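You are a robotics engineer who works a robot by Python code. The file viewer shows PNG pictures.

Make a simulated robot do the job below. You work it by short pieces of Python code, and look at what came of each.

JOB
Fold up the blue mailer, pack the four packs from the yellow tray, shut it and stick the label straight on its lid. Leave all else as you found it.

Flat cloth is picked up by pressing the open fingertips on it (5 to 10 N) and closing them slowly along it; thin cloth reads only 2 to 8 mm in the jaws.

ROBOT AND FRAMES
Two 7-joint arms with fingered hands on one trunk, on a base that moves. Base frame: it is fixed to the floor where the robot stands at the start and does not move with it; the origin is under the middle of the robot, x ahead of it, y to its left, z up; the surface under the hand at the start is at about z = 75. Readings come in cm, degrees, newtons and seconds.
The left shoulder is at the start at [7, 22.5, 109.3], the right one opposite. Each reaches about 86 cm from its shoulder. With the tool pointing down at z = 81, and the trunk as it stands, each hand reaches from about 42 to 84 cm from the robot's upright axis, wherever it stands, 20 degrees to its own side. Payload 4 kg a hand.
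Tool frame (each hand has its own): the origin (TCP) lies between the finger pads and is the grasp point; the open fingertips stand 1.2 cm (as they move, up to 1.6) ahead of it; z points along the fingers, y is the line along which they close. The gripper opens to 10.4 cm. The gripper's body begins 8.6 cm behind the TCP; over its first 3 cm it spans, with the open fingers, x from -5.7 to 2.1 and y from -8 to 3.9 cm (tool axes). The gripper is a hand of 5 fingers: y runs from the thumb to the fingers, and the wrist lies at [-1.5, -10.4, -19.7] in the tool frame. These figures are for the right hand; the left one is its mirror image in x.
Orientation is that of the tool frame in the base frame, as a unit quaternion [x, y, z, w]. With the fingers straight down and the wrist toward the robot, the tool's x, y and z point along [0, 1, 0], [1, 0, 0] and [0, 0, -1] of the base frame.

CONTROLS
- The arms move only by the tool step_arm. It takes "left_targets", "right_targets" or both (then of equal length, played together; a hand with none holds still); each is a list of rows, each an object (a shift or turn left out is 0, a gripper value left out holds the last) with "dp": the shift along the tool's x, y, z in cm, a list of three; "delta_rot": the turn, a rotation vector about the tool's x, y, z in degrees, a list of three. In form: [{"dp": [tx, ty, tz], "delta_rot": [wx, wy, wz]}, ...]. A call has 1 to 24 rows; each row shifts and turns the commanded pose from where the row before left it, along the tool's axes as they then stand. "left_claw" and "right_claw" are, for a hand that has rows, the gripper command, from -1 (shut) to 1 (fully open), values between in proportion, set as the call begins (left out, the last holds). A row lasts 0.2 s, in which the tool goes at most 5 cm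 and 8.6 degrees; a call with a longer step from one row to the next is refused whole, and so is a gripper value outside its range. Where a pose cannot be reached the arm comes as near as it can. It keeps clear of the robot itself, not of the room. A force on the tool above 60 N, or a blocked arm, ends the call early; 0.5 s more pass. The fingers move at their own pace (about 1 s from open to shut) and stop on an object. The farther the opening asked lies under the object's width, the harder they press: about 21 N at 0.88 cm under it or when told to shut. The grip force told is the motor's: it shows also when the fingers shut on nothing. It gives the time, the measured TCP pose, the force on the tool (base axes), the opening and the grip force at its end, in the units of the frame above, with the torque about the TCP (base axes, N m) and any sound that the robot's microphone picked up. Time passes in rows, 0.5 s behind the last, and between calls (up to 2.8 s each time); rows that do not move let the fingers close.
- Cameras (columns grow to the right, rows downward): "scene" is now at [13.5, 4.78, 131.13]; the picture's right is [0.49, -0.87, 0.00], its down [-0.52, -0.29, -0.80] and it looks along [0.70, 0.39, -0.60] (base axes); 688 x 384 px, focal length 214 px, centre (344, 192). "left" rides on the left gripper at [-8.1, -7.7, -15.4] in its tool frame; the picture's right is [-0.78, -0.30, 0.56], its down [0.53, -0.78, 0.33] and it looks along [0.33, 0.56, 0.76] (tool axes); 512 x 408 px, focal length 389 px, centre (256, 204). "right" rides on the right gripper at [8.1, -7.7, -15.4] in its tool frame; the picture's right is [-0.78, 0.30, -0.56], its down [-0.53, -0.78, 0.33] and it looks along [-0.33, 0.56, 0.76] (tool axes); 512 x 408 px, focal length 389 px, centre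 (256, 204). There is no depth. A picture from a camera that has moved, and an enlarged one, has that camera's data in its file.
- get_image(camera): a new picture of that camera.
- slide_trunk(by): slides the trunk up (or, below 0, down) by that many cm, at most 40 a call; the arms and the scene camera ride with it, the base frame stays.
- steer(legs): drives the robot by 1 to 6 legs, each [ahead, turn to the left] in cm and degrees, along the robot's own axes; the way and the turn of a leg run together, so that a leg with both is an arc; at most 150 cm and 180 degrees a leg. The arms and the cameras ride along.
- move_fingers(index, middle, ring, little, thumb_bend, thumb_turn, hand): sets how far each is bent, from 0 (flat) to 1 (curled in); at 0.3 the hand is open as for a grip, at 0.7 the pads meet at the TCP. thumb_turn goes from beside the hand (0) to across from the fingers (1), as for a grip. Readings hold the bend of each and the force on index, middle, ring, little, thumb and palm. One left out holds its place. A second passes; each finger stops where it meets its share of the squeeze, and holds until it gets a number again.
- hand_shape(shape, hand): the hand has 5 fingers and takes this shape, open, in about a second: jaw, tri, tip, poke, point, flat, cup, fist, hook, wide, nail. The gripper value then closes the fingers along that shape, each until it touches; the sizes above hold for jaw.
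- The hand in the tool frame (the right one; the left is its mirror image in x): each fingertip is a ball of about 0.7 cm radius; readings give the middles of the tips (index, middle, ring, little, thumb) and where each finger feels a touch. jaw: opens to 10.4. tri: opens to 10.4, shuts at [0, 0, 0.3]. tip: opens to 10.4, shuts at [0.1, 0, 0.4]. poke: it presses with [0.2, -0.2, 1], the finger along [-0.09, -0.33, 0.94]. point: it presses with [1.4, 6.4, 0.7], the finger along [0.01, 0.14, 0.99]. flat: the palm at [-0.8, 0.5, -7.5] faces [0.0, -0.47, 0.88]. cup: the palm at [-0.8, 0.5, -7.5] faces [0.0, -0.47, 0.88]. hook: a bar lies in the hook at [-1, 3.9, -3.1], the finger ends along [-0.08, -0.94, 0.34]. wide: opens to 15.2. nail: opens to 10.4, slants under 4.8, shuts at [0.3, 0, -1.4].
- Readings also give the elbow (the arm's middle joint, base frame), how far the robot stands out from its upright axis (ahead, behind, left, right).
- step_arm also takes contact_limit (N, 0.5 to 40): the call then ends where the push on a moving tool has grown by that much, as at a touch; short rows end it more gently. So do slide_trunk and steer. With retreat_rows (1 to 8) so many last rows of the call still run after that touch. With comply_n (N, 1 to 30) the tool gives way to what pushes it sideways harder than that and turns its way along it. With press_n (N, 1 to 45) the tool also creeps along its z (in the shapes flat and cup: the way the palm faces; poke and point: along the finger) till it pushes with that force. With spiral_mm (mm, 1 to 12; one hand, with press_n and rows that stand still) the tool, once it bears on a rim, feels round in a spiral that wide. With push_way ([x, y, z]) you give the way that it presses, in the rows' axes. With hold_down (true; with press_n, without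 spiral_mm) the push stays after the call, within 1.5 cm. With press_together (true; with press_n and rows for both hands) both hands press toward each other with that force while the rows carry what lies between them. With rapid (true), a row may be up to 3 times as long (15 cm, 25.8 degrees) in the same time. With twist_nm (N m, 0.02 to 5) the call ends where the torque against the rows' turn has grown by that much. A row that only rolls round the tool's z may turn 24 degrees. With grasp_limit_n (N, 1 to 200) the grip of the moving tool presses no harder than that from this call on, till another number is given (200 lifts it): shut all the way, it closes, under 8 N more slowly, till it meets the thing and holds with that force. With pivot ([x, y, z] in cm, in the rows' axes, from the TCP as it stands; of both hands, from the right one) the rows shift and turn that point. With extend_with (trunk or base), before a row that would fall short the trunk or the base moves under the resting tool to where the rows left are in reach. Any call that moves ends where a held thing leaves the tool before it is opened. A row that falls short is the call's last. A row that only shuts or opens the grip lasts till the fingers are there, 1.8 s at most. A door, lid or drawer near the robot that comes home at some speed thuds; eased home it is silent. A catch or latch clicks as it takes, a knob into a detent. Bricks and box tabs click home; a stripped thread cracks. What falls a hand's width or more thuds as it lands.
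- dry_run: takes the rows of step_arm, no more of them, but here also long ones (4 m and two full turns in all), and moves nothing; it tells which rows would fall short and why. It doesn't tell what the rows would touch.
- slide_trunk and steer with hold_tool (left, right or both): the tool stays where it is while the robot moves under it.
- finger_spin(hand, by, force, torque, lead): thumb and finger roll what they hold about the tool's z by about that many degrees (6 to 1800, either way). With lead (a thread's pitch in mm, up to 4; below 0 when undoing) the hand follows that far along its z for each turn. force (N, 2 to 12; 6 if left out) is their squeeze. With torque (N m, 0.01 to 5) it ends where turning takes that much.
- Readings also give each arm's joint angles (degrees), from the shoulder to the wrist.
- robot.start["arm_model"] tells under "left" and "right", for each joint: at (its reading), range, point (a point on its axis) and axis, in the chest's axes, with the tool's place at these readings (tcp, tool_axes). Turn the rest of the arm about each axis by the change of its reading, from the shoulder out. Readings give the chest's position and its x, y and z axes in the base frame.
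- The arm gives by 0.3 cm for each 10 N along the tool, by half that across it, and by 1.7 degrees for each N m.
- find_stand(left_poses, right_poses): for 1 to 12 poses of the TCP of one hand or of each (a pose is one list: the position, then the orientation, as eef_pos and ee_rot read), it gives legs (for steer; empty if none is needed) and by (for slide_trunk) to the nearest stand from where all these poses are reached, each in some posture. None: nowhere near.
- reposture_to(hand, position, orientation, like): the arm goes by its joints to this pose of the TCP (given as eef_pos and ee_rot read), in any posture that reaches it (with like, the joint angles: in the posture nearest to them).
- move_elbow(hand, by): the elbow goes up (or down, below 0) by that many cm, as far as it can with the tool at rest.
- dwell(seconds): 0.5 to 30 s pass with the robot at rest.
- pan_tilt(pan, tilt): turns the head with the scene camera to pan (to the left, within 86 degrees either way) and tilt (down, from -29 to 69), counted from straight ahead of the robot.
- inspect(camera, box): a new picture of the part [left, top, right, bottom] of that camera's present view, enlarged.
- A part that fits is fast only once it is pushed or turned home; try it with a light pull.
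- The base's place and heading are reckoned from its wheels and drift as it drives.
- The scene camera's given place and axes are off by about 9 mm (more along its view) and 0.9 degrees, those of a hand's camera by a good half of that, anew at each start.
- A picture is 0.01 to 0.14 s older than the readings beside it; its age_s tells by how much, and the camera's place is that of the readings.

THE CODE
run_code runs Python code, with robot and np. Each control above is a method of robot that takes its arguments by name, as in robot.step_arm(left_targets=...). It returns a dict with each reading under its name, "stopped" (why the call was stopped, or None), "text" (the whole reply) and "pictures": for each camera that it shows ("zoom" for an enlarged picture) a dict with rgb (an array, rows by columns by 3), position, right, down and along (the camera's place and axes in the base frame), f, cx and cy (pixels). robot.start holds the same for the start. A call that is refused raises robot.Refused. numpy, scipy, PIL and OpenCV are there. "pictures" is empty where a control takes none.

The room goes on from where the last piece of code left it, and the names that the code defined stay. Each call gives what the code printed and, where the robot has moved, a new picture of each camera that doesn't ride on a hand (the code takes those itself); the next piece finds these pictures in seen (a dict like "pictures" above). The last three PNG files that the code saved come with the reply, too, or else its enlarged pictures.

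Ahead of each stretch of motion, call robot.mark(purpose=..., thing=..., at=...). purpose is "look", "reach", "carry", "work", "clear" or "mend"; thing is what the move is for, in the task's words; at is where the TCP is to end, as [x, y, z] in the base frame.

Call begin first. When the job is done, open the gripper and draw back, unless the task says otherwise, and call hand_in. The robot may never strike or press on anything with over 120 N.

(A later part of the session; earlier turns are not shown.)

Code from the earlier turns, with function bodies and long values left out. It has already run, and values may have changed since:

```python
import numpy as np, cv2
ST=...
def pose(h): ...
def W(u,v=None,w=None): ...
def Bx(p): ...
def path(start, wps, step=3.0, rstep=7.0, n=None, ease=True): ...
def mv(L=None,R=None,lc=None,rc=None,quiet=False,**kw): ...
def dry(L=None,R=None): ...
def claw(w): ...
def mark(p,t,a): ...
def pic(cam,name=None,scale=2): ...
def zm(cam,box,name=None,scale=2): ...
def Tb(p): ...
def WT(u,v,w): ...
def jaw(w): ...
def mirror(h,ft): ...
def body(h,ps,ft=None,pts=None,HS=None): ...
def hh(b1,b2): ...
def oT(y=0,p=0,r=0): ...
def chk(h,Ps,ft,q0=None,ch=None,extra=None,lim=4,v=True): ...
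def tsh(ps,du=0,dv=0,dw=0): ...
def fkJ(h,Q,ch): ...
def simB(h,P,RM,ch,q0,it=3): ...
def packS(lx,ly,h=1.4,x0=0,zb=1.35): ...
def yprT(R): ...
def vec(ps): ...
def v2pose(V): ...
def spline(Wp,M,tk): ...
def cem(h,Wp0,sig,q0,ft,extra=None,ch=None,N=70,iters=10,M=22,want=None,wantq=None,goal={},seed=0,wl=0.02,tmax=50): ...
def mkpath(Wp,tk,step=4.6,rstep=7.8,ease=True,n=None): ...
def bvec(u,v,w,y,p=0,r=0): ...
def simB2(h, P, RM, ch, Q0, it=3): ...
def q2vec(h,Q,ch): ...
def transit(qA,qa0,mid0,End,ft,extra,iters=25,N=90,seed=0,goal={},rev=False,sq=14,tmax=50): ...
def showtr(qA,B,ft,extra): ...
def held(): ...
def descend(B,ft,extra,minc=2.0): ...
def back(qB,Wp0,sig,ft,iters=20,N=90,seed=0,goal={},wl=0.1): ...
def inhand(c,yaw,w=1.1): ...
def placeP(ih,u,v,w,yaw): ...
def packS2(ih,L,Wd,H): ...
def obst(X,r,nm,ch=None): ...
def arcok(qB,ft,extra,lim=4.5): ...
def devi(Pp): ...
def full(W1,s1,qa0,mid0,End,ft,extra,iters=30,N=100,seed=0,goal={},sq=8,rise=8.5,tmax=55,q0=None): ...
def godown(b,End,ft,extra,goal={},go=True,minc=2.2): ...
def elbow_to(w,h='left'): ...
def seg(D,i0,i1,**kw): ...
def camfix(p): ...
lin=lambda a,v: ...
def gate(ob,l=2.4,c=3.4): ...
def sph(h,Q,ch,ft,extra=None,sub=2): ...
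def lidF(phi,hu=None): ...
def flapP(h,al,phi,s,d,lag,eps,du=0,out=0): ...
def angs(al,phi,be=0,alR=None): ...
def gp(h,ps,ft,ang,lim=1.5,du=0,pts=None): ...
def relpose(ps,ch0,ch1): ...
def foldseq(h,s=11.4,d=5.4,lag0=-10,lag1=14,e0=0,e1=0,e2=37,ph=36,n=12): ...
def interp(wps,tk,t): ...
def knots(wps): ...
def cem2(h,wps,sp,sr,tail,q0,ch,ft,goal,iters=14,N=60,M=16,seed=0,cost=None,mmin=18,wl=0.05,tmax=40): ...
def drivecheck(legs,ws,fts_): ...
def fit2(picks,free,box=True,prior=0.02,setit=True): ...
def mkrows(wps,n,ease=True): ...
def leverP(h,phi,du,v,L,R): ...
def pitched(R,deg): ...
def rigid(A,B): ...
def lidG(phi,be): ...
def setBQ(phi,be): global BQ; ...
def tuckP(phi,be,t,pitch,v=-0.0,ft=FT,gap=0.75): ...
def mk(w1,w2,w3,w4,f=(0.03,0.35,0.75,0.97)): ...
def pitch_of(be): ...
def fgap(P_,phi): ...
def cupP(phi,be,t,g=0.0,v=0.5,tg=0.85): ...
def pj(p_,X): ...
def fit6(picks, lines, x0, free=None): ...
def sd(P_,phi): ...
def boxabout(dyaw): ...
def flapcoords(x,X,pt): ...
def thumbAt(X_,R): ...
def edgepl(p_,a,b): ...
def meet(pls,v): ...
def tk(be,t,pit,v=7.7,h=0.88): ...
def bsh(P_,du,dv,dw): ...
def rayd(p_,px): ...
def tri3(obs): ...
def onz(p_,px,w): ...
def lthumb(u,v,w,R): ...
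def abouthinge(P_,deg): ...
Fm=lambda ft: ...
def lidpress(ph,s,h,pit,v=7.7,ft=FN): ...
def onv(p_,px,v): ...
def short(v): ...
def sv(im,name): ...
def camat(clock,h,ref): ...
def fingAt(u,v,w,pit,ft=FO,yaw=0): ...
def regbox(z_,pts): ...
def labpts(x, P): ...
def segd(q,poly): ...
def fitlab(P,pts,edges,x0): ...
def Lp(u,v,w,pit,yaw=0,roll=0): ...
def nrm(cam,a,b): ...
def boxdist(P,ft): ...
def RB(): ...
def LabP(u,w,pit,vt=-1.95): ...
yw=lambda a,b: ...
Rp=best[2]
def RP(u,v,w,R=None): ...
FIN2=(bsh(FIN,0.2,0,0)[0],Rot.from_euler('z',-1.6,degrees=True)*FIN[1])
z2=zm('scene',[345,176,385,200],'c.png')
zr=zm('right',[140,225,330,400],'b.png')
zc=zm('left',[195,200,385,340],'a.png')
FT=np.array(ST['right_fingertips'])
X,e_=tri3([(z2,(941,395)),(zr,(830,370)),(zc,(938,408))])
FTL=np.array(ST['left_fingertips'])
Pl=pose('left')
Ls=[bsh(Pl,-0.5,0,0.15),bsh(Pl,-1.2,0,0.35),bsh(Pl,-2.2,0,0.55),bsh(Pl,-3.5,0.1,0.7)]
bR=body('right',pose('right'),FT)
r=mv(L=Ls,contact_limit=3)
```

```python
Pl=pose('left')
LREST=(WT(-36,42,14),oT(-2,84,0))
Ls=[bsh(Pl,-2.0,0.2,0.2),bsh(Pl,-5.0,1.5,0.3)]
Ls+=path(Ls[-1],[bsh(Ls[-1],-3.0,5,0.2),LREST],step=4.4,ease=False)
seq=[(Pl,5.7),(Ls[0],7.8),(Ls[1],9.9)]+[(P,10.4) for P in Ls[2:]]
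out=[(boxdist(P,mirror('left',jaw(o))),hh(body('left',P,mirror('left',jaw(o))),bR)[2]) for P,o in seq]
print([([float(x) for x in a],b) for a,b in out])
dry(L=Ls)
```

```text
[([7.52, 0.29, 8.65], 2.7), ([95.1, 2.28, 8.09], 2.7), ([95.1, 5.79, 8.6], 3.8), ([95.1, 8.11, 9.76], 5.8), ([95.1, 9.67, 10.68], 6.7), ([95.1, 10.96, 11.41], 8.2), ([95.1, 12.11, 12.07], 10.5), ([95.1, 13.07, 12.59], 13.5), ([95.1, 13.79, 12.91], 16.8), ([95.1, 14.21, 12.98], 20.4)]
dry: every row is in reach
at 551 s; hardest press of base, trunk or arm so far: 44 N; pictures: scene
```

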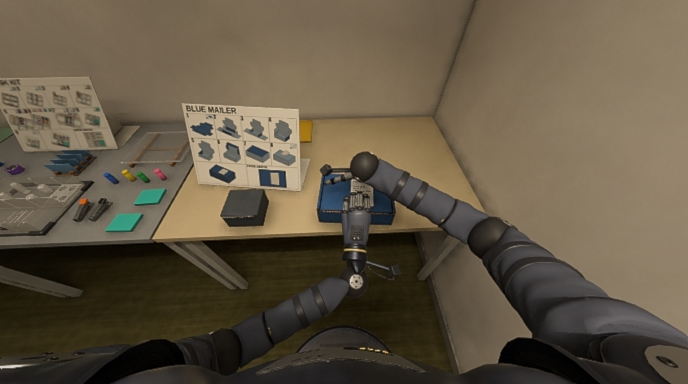

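```python
Ls[0]=bsh(Pl,-2.2,0.2,0.6); Ls[1]=bsh(Pl,-5.0,1.5,0.6)
mark('clear','label',LREST[0])
r=mv(L=Ls,lc=1)
print(r['stopped'],ST['right_finger forces'],ST['right_ft_force'],r.get('right_still pressing with'))
zl=zm('scene',[305,165,405,230],'c.png')
z2=zm('scene',[338,174,392,212],'b.png')
```

```text
clock: 552.9 | right_still pressing with: 9 | right_touch: [[0.98, 3.48, 1.13], [-0.7, 2.94, 1.32], -, -, -] | left joints allow a turn about the tool's z of: [110.0, -150.0] | hardest press of base, trunk or arm so far: 44 N | stops so far: 1  
  left box [-23.5   26.37  14.26] F [-0.1  0.4 -0.1] M [0.01, 0.02, 0.01] w 9.79 ff [0.0, 0.0, 0.0, 0.1, 0.1, 0.1] elb [-12.58, 68.04, 98.14] q [-9.6, 52.4, -61.5, 111.1, 66.6, 86.6, -52.3]
None [3.5, 5.5, 0.1, 0.0, 0.1, 0.0] [0.0, 0.3, 9.1] 9
at 555 s; hardest press of base, trunk or arm so far: 44 N; pictures: scene, c.png, b.png
```

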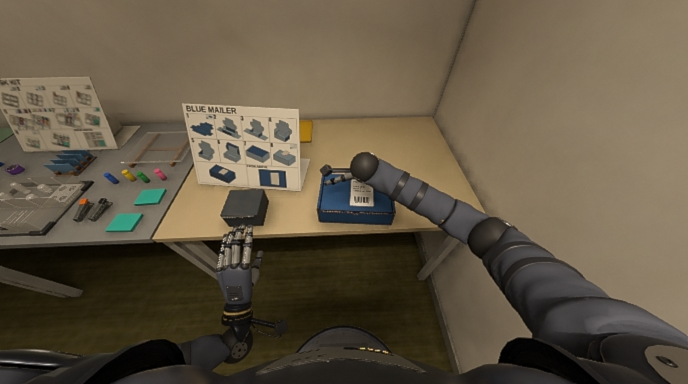

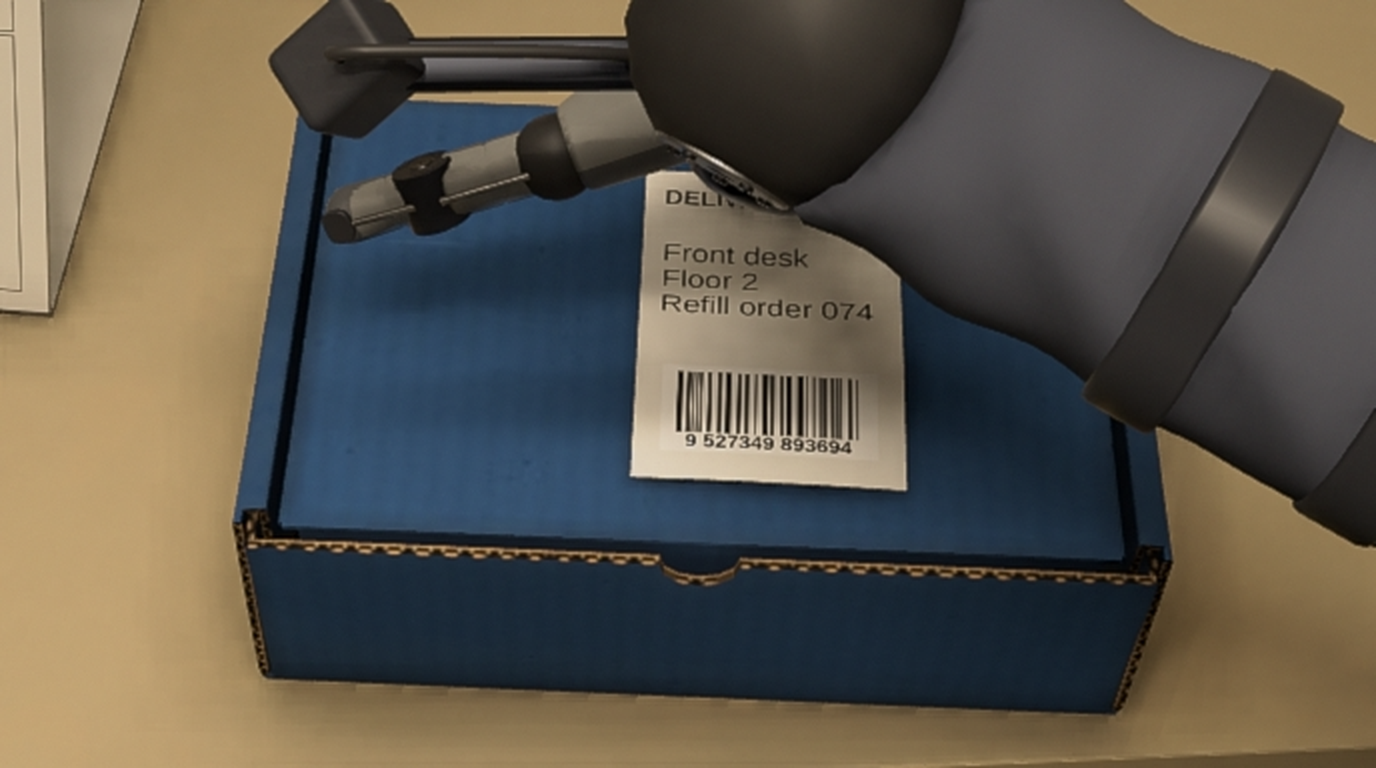

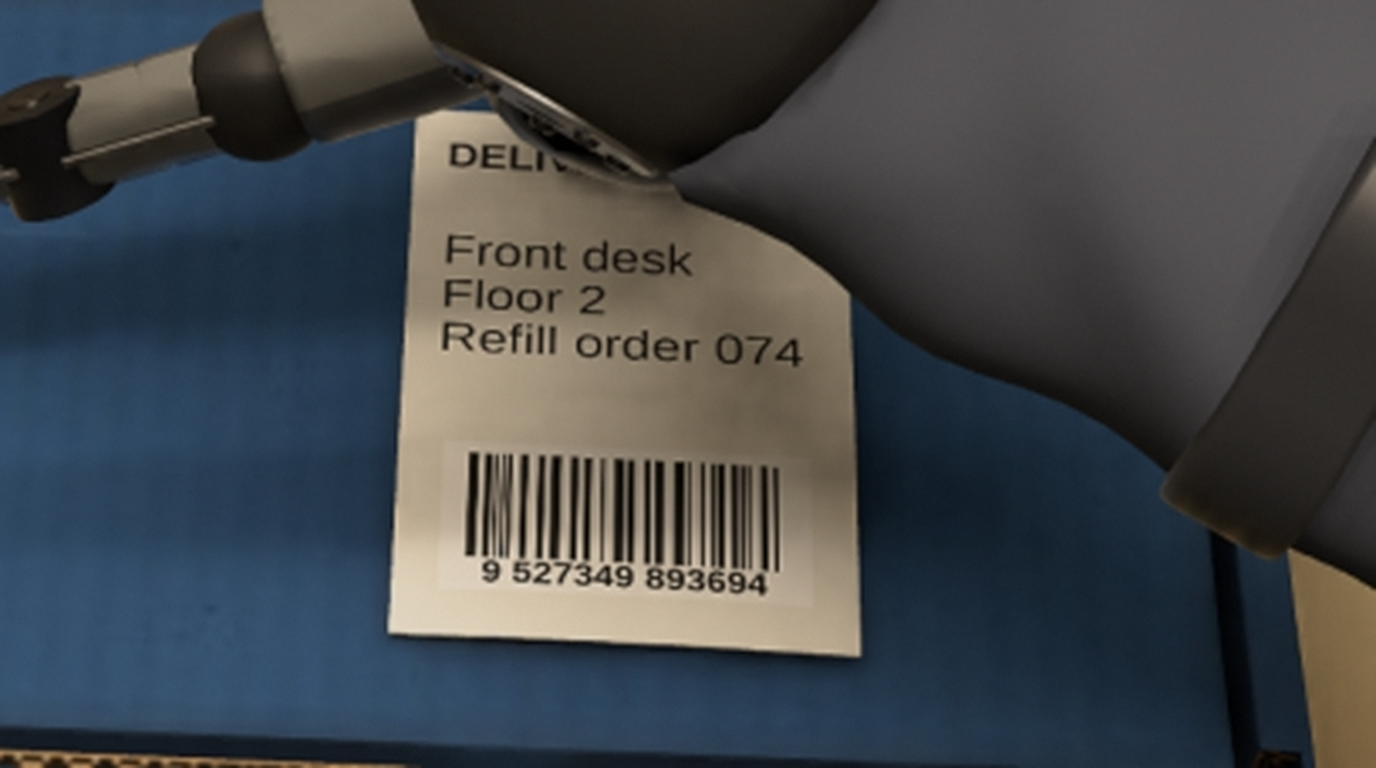

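```python
Pr=pose('right'); FT=np.array(ST['right_fingertips'])
tc=[np.array(t) for t in ST['right_touch'][:2]]
print([np.round(Bx(Pr[0]+Pr[1].apply(t)),2) for t in tc])
for px in [(388,632),(862,657),(415,118)]: print(np.round(Bx(onz(z2,px,7.9 if px[1]>400 else 8.15)),2))
TC=(tc[0]+tc[1])/2
w0=Bx(Pr[0]+Pr[1].apply(TC))[2]; u0=Bx(Pr[0]+Pr[1].apply(TC))[0]
def DP(u,v,dw): return (W(u,v,w0+0.032*(u-u0)+dw)-Rp.apply(TC),Rp)
def dab(u,v,depth=0.35):
    P=pose('right'); c=Bx(P[0]+P[1].apply(TC))
    Ps=[DP(c[0]+0.08*(u-c[0]),c[1]+0.08*(v-c[1]),0.8),DP((c[0]+u)/2,(c[1]+v)/2,1.2),DP(u,v,0.8),DP(u,v,0.2),DP(u,v,-depth),DP(u,v,-depth)]
    mark('work','label',Ps[-1][0])
    r=mv(R=Ps,quiet=True); P=pose('right')
    print((u,v),r['stopped'],'F',ST['right_ft_force'],'ff',ST['right_finger forces'],[None if t is None else np.round(Bx(P[0]+P[1].apply(t)),2).tolist() for t in (r.get('right_touch') or [])][:3])
    return r
r=dab(4.0,0.0)
r=dab(0.0,0.0)
zl=zm('scene',[305,165,405,230],'c.png')
```

```text
[array([ 4.15, -0.72,  8.54]), array([ 3.6 , -2.41,  8.5 ])]
[-5.79  1.98  7.9 ]
[-5.92 -5.74  7.9 ]
[5.44 1.83 8.15]
(4.0, 0.0) None F [0.0, -1.6, 9.0] ff [6.4, 2.7, 0.0, 0.0, 0.1, 0.0] [[4.32, 0.86, 8.41], [3.58, -0.72, 8.43], None]
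(0.0, 0.0) None F [1.6, 0.0, 9.9] ff [5.5, 4.0, 0.0, 0.0, 0.0, 0.0] [[0.42, 0.53, 8.35], [-0.26, -1.14, 8.25], None]
at 560 s; hardest press of base, trunk or arm so far: 44 N; pictures: scene, c.png
```

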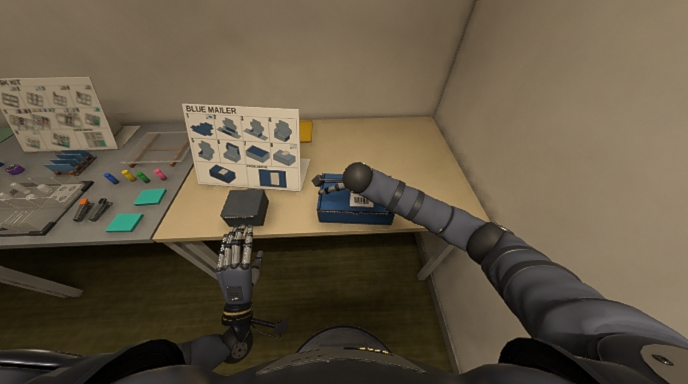

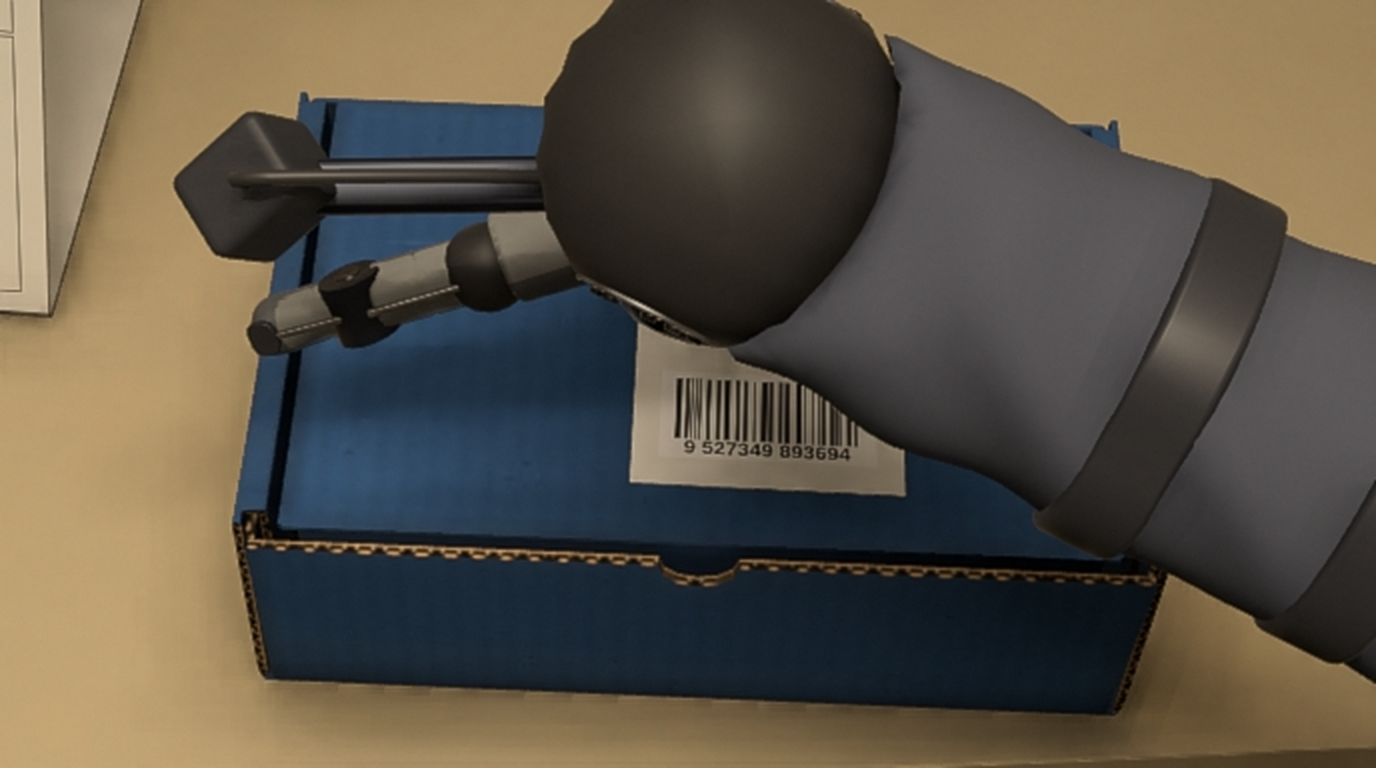

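```python
for u,v in ((-4.1,0.1),(-4.1,-3.9),(0.0,-3.9),(3.9,-3.9)):
    r=dab(u,v)
    if r['stopped'] or abs(ST['right_ft_force'][2])>20: break
zl=zm('scene',[305,165,405,230],'c.png')
```

```text
(-4.1, 0.1) None F [0.2, -0.8, 7.0] ff [6.3, 0.4, 0.1, 0.0, 0.0, 0.0] [[-3.91, 0.83, 8.42], [-4.51, -0.81, 8.38], None]
(-4.1, -3.9) None F [-0.3, -1.9, 9.1] ff [8.6, 0.4, 0.0, 0.1, 0.0, 0.1] [[-3.85, -3.32, 8.3], [-4.5, -4.89, 8.29], None]
(0.0, -3.9) None F [-1.2, -1.9, 11.3] ff [9.6, 1.8, 0.1, 0.1, 0.1, 0.0] [[0.36, -3.14, 8.37], [-0.23, -4.72, 8.43], None]
(3.9, -3.9) None F [-0.3, -0.9, 10.1] ff [8.0, 1.8, 0.0, 0.0, 0.0, 0.0] [[3.9, -3.22, 8.48], [3.36, -4.81, 8.54], None]
at 569 s; hardest press of base, trunk or arm so far: 44 N; pictures: scene, c.png
```

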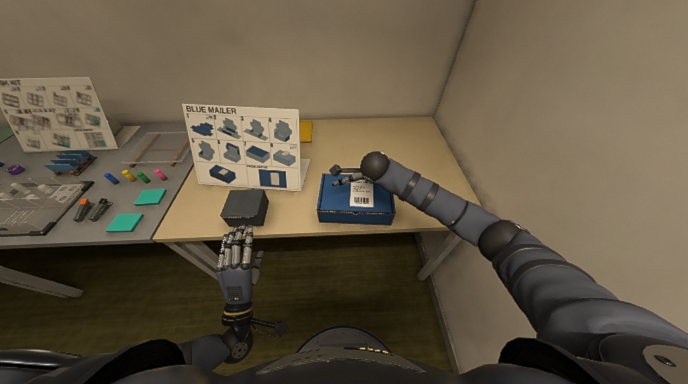

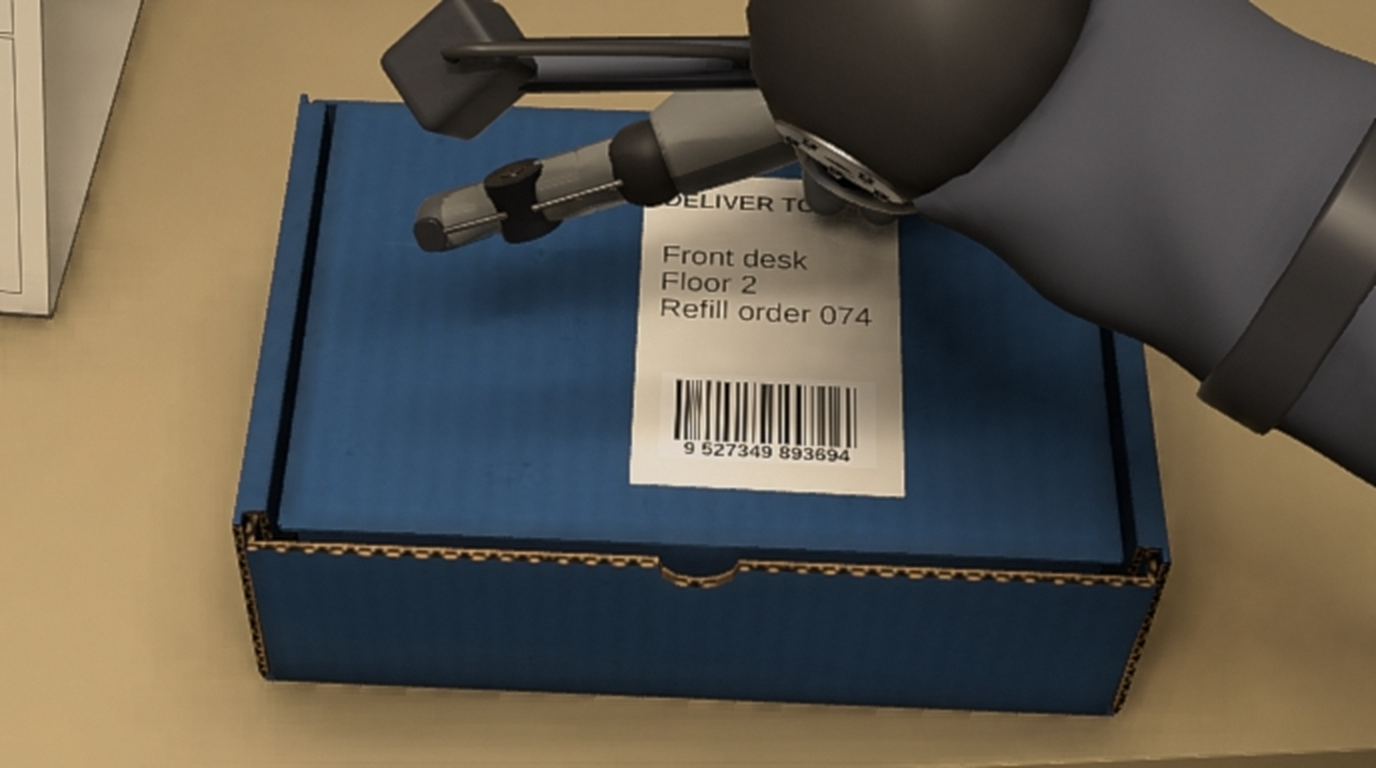

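```python
Pr=pose('right'); print(np.round(Tb(Pr[0]),1))
RREST=(WT(-30,2,24),oT(8,35,0))
Rs=[bsh(Pr,0,0,1.5),bsh(Pr,-0.4,-0.1,4.6)]
Rs+=path(Rs[-1],[(bsh(Pr,-3.5,-1.5,9.5)[0],oT(-2,10,0)),RREST],step=3.8)
print(len(Rs)); dry(R=Rs)
print(chk('right',Rs,jaw(10.4)))
bL=body('left',pose('left'),np.array(ST['left_fingertips']))
print([hh(bL,body('right',P,jaw(10.4)))[2] for P in Rs])
```

```text
[-14.8   9.4   9.6]
10
dry: right hand would fall short: row 9, 10 (row 9: joint 4 at its end (1 is at the shoulder); short by 2.0 cm and 3.0 degrees; the last pose is in reach with the trunk moved by 5.0 cm; with extend_with the robot looks for a place from which the rows are in reach)
right err 4.8 marg 0 q [27.0, 63.0, -55.0, 144.0, -10.0, -70.0, 73.0] E [-60.0, -31.0, 31.0] | F 3.3(thumb@0) B 2.6(index@0) lid 0.6(thumb@0) tuck 1.6(thumb@0) wall -3.0(upper@9)
(array([[ 50.02,  21.45, -60.25,  94.1 ,  19.47, -87.68,  56.16],
       [ 52.12,  21.82, -58.8 ,  97.21,  21.55, -91.93,  55.59],
       [ 51.66,  23.34, -58.32, 100.68,  21.04, -91.88,  56.31],
       [ 50.47,  26.71, -57.23, 107.93,  19.85, -91.43,  57.81],
       [ 48.07,  31.54, -56.13, 117.04,  17.41, -89.7 ,  59.86],
       [ 45.35,  36.78, -56.01, 125.73,  13.42, -87.55,  61.27],
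       [ 41.66,  43.12, -55.71, 134.18,   8.59, -84.14,  63.02],
       [ 36.29,  51.05, -55.31, 142.06,   1.99, -78.73,  65.89],
       [ 30.42,  58.64, -55.  , 144.  ,  -5.38, -72.87,  69.95],
       [ 26.9 ,  62.99, -54.89, 144.  , -10.1 , -69.56,  73.05]]), {'card': array([[25.35, 25.21, 25.08, ..., 40.24, 36.62, 33.07],
       [26.21, 26.04, 25.88, ..., 41.2 , 37.81, 34.51],
       [27.02, 26.82, 26.63, ..., 42.41, 39.11, 35.92],
       ...,
       [42.7 , 42.21, 41.72, ..., 60.66, 57.77, 55.03],
       [45.29, 44.82, 44.35, ..., 63.54, 60.24, 57.03],
       [46.67, 46.22, 45.78, ..., 65.03, 61.46, 57.97]], shape=(10, 151)), 'F': array([[14.7 , 14.52, 14.37, ..., 16.82, 17.3 , 18.04],
       [16.64, 16.37, 16.12, ..., 19.26, 20.11, 21.16],
       [17.08, 16.79, 16.51, ..., 19.96, 20.85, 21.93],
       ...,
       [22.34, 21.89, 21.45, ..., 30.35, 29.6 , 29.42],
       [21.59, 21.13, 20.69, ..., 32.02, 30.37, 29.21],
       [20.97, 20.52, 20.07, ..., 32.9 , 30.71, 28.95]], shape=(10, 151)), 'B': array([[10.81, 10.19,  9.56, ..., 26.28, 25.39, 24.65],
       [13.77, 13.14, 12.51, ..., 28.08, 27.63, 27.34],
       [15.1 , 14.48, 13.85, ..., 29.05, 28.73, 28.56],
       ...,
       [30.12, 29.5 , 28.89, ..., 43.15, 42.28, 41.81],
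       [30.23, 29.61, 29.  , ..., 45.11, 43.49, 42.23],
       [30.02, 29.4 , 28.78, ..., 46.09, 44.01, 42.26]], shape=(10, 151)), 'L': array([[16.82, 16.54, 16.28, ..., 26.8 , 24.58, 22.88],
       [18.86, 18.52, 18.19, ..., 28.61, 26.82, 25.56],
       [19.84, 19.48, 19.13, ..., 29.61, 27.83, 26.57],
       ...,
       [31.07, 30.67, 30.29, ..., 43.98, 41.38, 39.05],
       [32.68, 32.31, 31.96, ..., 46.49, 43.32, 40.33],
       [33.61, 33.27, 32.94, ..., 47.83, 44.33, 40.97]], shape=(10, 151)), 'R': array([[12.92, 12.47, 12.02, ..., 16.97, 17.83, 19.51],
       [15.31, 14.8 , 14.31, ..., 19.39, 20.57, 22.44],
       [16.11, 15.61, 15.11, ..., 20.1 , 21.21, 23.02],
       ...,
       [22.49, 22.05, 21.61, ..., 30.7 , 29.94, 29.73],
       [21.7 , 21.24, 20.78, ..., 32.4 , 30.73, 29.55],
       [21.11, 20.65, 20.19, ..., 33.29, 31.09, 29.31]], shape=(10, 151)), 'lid': array([[ 8.88,  8.33,  7.77, ..., 15.82, 16.15, 16.75],
       [11.93, 11.38, 10.83, ..., 18.23, 18.94, 19.87],
       [13.  , 12.46, 11.91, ..., 18.97, 19.73, 20.7 ],
       ...,
       [21.17, 20.7 , 20.23, ..., 30.2 , 29.34, 29.03],
       [20.52, 20.04, 19.57, ..., 32.  , 30.25, 28.97],
       [19.98, 19.5 , 19.02, ..., 32.94, 30.66, 28.8 ]], shape=(10, 151)), 'tuck': array([[12.95, 12.79, 12.66, ..., 15.82, 16.15, 16.75],
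       [14.86, 14.6 , 14.35, ..., 18.23, 18.94, 19.87],
       [15.3 , 15.01, 14.74, ..., 18.97, 19.73, 20.7 ],
       ...,
       [21.17, 20.7 , 20.23, ..., 30.3 , 29.41, 29.06],
       [20.54, 20.06, 19.59, ..., 32.12, 30.34, 29.03],
       [20.03, 19.55, 19.07, ..., 33.07, 30.77, 28.87]], shape=(10, 151)), 'flap': array([[16.29, 16.04, 15.79, ..., 25.98, 23.6 , 21.72],
       [18.27, 17.95, 17.64, ..., 27.74, 25.8 , 24.38],
       [19.21, 18.87, 18.54, ..., 28.76, 26.84, 25.44],
       ...,
       [30.09, 29.68, 29.28, ..., 43.67, 41.02, 38.63],
       [31.8 , 31.43, 31.06, ..., 46.25, 43.04, 40.01],
       [32.79, 32.44, 32.1 , ..., 47.63, 44.09, 40.69]], shape=(10, 151)), 'flapR': array([[12.36, 11.92, 11.5 , ..., 16.08, 16.75, 18.28],
       [14.69, 14.21, 13.74, ..., 18.46, 19.46, 21.21],
       [15.43, 14.96, 14.48, ..., 19.22, 20.16, 21.84],
       ...,
       [21.41, 20.93, 20.47, ..., 30.68, 29.79, 29.46],
       [20.75, 20.25, 19.77, ..., 32.49, 30.73, 29.44],
       [20.24, 19.74, 19.26, ..., 33.44, 31.16, 29.28]], shape=(10, 151)), 'table': array([[17.77, 17.19, 16.62, ..., 24.93, 25.55, 26.41],
       [20.87, 20.29, 19.72, ..., 27.41, 28.37, 29.52],
       [22.01, 21.44, 20.87, ..., 28.06, 29.06, 30.24],
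       ...,
       [30.63, 30.2 , 29.78, ..., 35.46, 35.84, 36.31],
       [29.8 , 29.38, 28.96, ..., 36.07, 35.78, 35.56],
       [29.01, 28.58, 28.17, ..., 36.31, 35.57, 34.89]], shape=(10, 151)), 'back': array([[55.58, 55.35, 55.12, ..., 69.77, 67.33, 64.89],
       [55.98, 55.75, 55.53, ..., 69.87, 67.59, 65.3 ],
       [56.74, 56.49, 56.24, ..., 70.82, 68.64, 66.46],
       ...,
       [71.41, 70.92, 70.43, ..., 87.13, 85.9 , 84.68],
       [72.87, 72.36, 71.85, ..., 89.43, 87.93, 86.43],
       [73.46, 72.94, 72.42, ..., 90.51, 88.83, 87.15]], shape=(10, 151)), 'wall': array([[43.96, 43.9 , 43.84, ..., 33.11, 36.78, 40.45],
       [43.9 , 43.84, 43.78, ..., 33.  , 36.69, 40.39],
       [43.69, 43.64, 43.59, ..., 32.39, 36.13, 39.86],
       ...,
       [37.99, 38.05, 38.12, ..., 22.14, 26.36, 30.59],
       [35.12, 35.17, 35.21, ..., 19.64, 23.87, 28.1 ],
       [33.27, 33.3 , 33.33, ..., 18.2 , 22.4 , 26.6 ]], shape=(10, 151)), 'stand': array([[36.36, 36.27, 36.19, ..., 43.1 , 40.42, 38.02],
       [37.49, 37.35, 37.23, ..., 44.41, 42.  , 39.88],
       [38.13, 37.97, 37.82, ..., 45.28, 42.86, 40.72],
       ...,
       [47.14, 46.88, 46.64, ..., 58.45, 55.27, 52.24],
       [49.25, 49.02, 48.81, ..., 61.03, 57.43, 53.94],
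       [50.54, 50.34, 50.15, ..., 62.44, 58.62, 54.87]], shape=(10, 151)), 'body': array([[48.04, 48.39, 48.75, ..., 26.59, 28.08, 29.96],
       [47.19, 47.54, 47.89, ..., 26.49, 27.86, 29.58],
       [46.31, 46.68, 47.05, ..., 25.83, 27.01, 28.55],
       ...,
       [32.44, 32.92, 33.39, ..., 18.05, 16.42, 15.23],
       [32.1 , 32.59, 33.08, ..., 18.45, 16.66, 15.31],
       [32.35, 32.9 , 33.44, ..., 18.94, 17.12, 15.74]], shape=(10, 151))}, array(['index', 'index', 'index', 'index', 'index', 'index', 'index', 'index', 'index', 'index', 'index', 'index', 'index', 'index', 'index', 'index', 'index',
       'index', 'palm', 'palm', 'palm', 'palm', 'palm', 'palm', 'palm', 'palm', 'middle', 'middle', 'middle', 'middle', 'middle', 'middle', 'middle', 'middle',
       'middle', 'middle', 'middle', 'middle', 'middle', 'middle', 'middle', 'middle', 'middle', 'middle', 'middle', 'middle', 'palm', 'palm', 'palm', 'palm',
       'palm', 'palm', 'palm', 'palm', 'ring', 'ring', 'ring', 'ring', 'ring', 'ring', 'ring', 'ring', 'ring', 'ring', 'ring', 'ring', 'ring', 'ring', 'ring',
       'ring', 'ring', 'ring', 'ring', 'palm', 'palm', 'palm', 'palm', 'palm', 'palm', 'palm', 'palm', 'little', 'little', 'little', 'little', 'little',
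       'little', 'little', 'little', 'little', 'little', 'little', 'little', 'little', 'little', 'little', 'little', 'little', 'palm', 'palm', 'palm', 'palm',
       'palm', 'palm', 'palm', 'thenar', 'thenar', 'thenar', 'thumb', 'thumb', 'thumb', 'thumb', 'thumb', 'thumb', 'thumb', 'thumb', 'thumb', 'thumb', 'thumb',
       'thumb', 'thumb', 'thumb', 'wrist', 'wrist', 'wrist', 'cam', 'cam', 'cam', 'cam', 'cam', 'cam', 'cam', 'cam', 'cam', 'cam', 'upper', 'upper', 'upper',
       'upper', 'upper', 'upper', 'upper', 'upper', 'fore', 'fore', 'fore', 'fore', 'fore', 'fore', 'fore', 'fore'], dtype='<U6'))
[22.6, 23.5, 23.7, 24.4, 25.5, 26.6, 28.3, 30.4, 31.8, 31.9]
at 572 s; hardest press of base, trunk or arm so far: 44 N; pictures: scene
```

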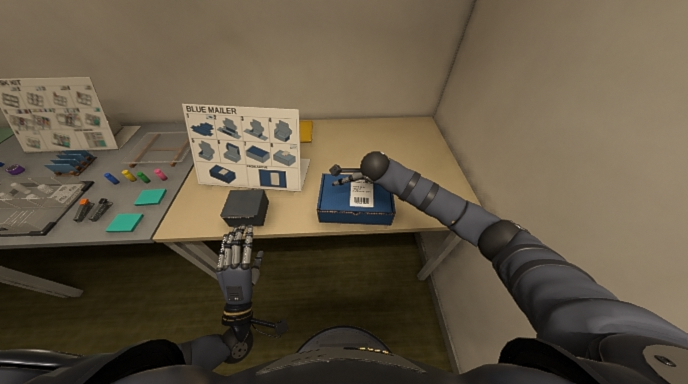

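```python
for tgt in [(-14,3,25,0,20),(-16,4,24,0,20),(-14,0,25,0,22),(-18,8,26,0,25),(-12,0,26,0,25),(-12,4,28,0,25)]:
    RREST=(WT(*tgt[:3]),oT(tgt[3],tgt[4],0))
    Rs=[bsh(Pr,0,0,1.5),bsh(Pr,0,-0.2,4.6)]
    Rs+=path(Rs[-1],[RREST],step=3.6,ease=False)
    print(tgt,len(Rs)); _=chk('right',Rs,jaw(10.4))
```

```text
(-14, 3, 25, 0, 20) 6
right err 0.0 marg 24 q [51.0, 39.0, -51.0, 116.0, 19.0, -80.0, 54.0] E [-47.0, -23.0, 29.0] | F 3.3(thumb@0) B 2.6(index@0) lid 0.6(thumb@0) tuck 1.6(thumb@0)
(-16, 4, 24, 0, 20) 6
right err 0.0 marg 24 q [49.0, 39.0, -52.0, 119.0, 17.0, -82.0, 57.0] E [-47.0, -23.0, 28.0] | F 3.3(thumb@0) B 2.6(index@0) lid 0.6(thumb@0) tuck 1.6(thumb@0)
(-14, 0, 25, 0, 22) 6
right err 0.0 marg 24 q [49.0, 44.0, -49.0, 117.0, 20.0, -75.0, 54.0] E [-49.0, -25.0, 29.0] | F 3.3(thumb@0) B 2.6(index@0) lid 0.6(thumb@0) tuck 1.6(thumb@0) wall 3.5(upper@5)
(-18, 8, 26, 0, 25) 6
right err 0.0 marg 19 q [50.0, 34.0, -56.0, 125.0, 9.0, -88.0, 61.0] E [-46.0, -20.0, 28.0] | F 3.3(thumb@0) B 2.6(index@0) lid 0.6(thumb@0) tuck 1.6(thumb@0)
(-12, 0, 26, 0, 25) 7
right err 0.0 marg 24 q [50.0, 43.0, -49.0, 114.0, 18.0, -72.0, 54.0] E [-48.0, -24.0, 29.0] | F 3.3(thumb@0) B 2.6(index@0) lid 0.6(thumb@0) tuck 1.6(thumb@0) wall 4.0(upper@6)
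(-12, 4, 28, 0, 25) 7
right err 0.0 marg 24 q [54.0, 36.0, -51.0, 114.0, 16.0, -78.0, 55.0] E [-45.0, -22.0, 30.0] | F 3.3(thumb@0) B 2.6(index@0) lid 0.6(thumb@0) tuck 1.6(thumb@0)
at 572 s; hardest press of base, trunk or arm so far: 44 N; pictures: none, as the robot has not moved
```

```python
RREST=(WT(-13,4,27),oT(0,23,0))
Rs=[bsh(Pr,0,0,1.8),bsh(Pr,0,-0.2,5.0)]
Rs+=path(Rs[-1],[RREST],step=3.4,ease=False)
if dry(R=Rs):
    mark('clear','label',RREST[0])
    r=mv(R=Rs,rc=1)
print(r['stopped'],np.round(Tb(np.array(ST['right_elbow'])),1),ST['right_shape'],ST['right_gripper_width'])
zl=zm('scene',[305,165,405,230],'c.png')
p=pic('scene','b.png'); pr=pic('right','a.png')
```

```text
dry: every row is in reach
clock: 576.5 | right joints allow a turn about the tool's z of: [50.0, -220.0] | hardest press of base, trunk or arm so far: 44 N | stops so far: 1  
  right box [ 2.89 -9.28 26.66] F [-0.2  0.8  0. ] M [-0.02, 0.05, 0.01] w 9.75 ff [0.0, 0.0, 0.1, 0.0, 0.1, 0.0] elb [17.95, -19.22, 103.95] q [53.3, 37.0, -51.4, 115.2, 18.3, -80.0, 54.6]
None [-45.5 -22.1  29.1] jaw 9.75
at 580 s; hardest press of base, trunk or arm so far: 44 N; pictures: scene, c.png, b.png, a.png
```

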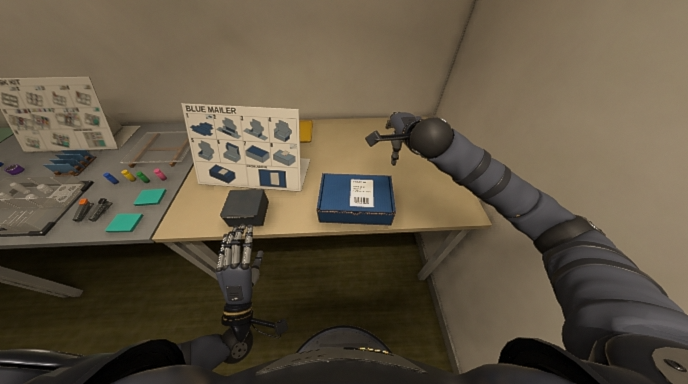

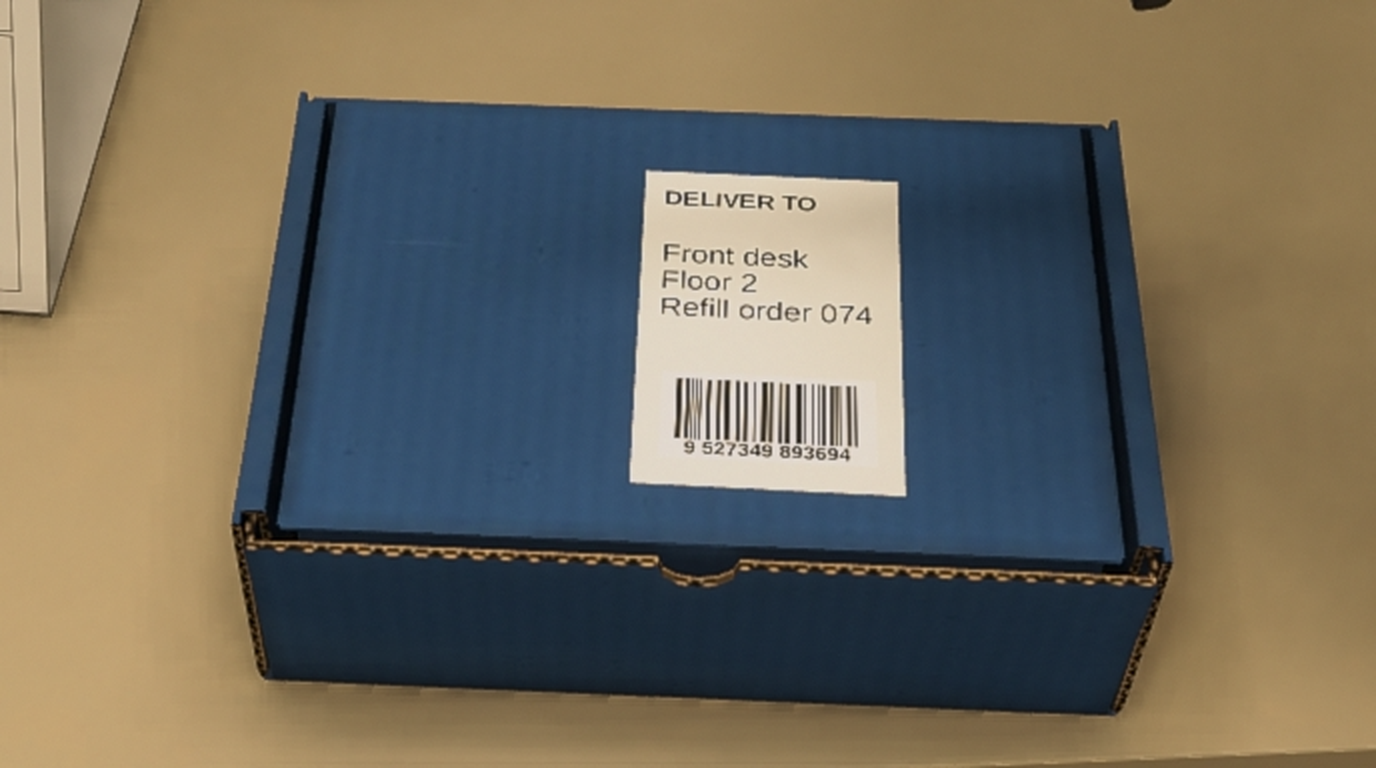

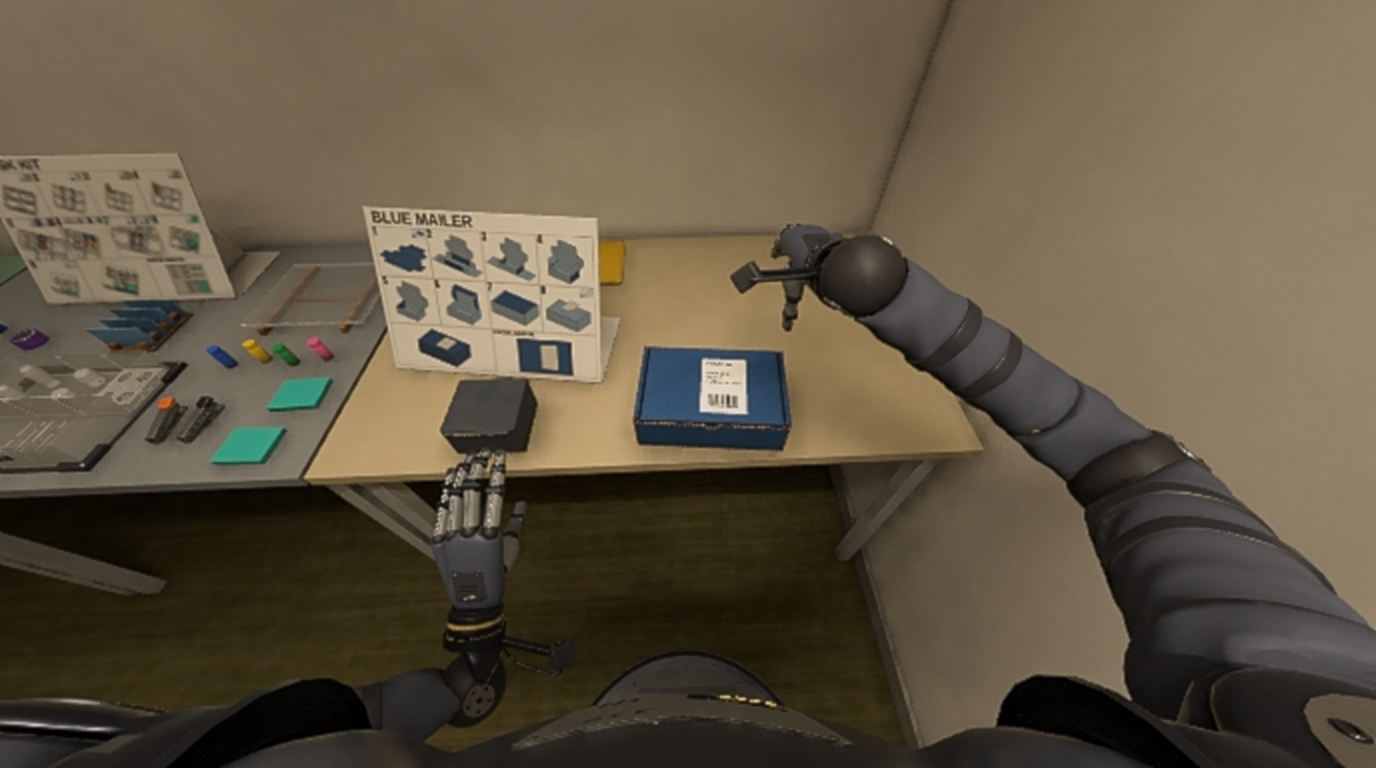

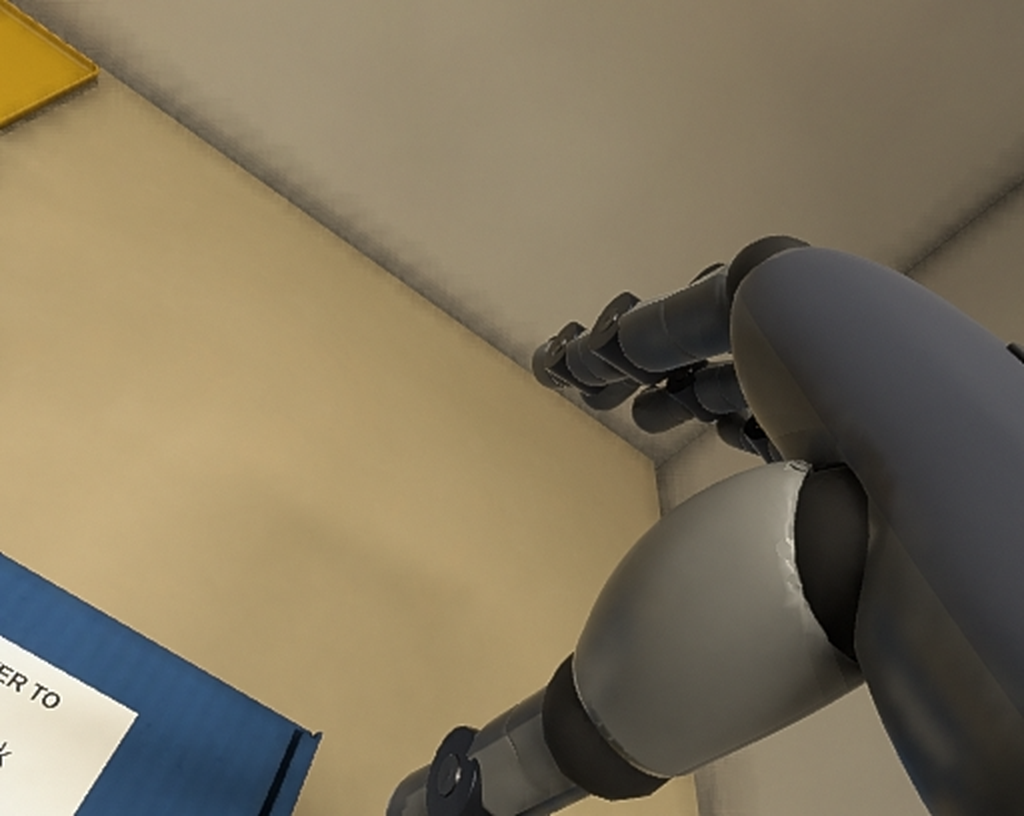

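```python
lidw=lambda u: 7.88+0.034*u
def onlid(cam,px):
    w=8.0
    for _ in range(4): q=Bx(onz(cam,px,w)); w=lidw(q[0])
    return q
Lb=[onlid(zl,px) for px in [(646,170),(898,182),(906,496),(629,483)]]
Ld=[onlid(zl,px) for px in [(335,104),(1081,129),(1122,562),(278,527)]]
print(np.round(Lb,2)); print(np.round(Ld,2))
print('label yaw far/near',round(yw(Lb[0],Lb[1]),2),round(yw(Lb[3],Lb[2]),2),'sides',[round(np.degrees(np.arctan2(a[1]-b[1],a[0]-b[0])),2) for a,b in ((Lb[0],Lb[3]),(Lb[1],Lb[2]))],'lid',round(yw(Ld[0],Ld[1]),2),round(yw(Ld[3],Ld[2]),2))
print('bottom front corners in table frame',[np.round(Tb(onz(zl,px,0))[:2],1) for px in [(264,678),(1117,714)]],'table edge',np.round(Tb(onz(zl,(1200,757),0))[:2],1))
pl=pic('left','a.png')
zs=zm('scene',[215,180,280,236],'b.png')
from PIL import Image
Image.fromarray(robot.start['pictures']['scene']['rgb']).resize((1376,768)).save('c.png')
```

```text
[[ 5.75  1.84  8.08]
 [ 5.63 -5.89  8.07]
 [-5.91 -5.72  7.68]
 [-5.84  2.    7.68]]
[[  8.03  11.67   8.15]
 [  8.08 -11.65   8.15]
 [ -7.79 -11.53   7.61]
 [ -7.75  11.63   7.62]]
label yaw far/near -0.91 -0.53 sides [np.float64(-0.82), np.float64(-0.85)] lid 0.11 -0.1
bottom front corners in table frame [array([-21.8,  26.8]), array([-24.1,   1.5])] table edge [-25.7  -0.6]
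at 583 s; hardest press of base, trunk or arm so far: 44 N; pictures: a.png, b.png, c.png
```

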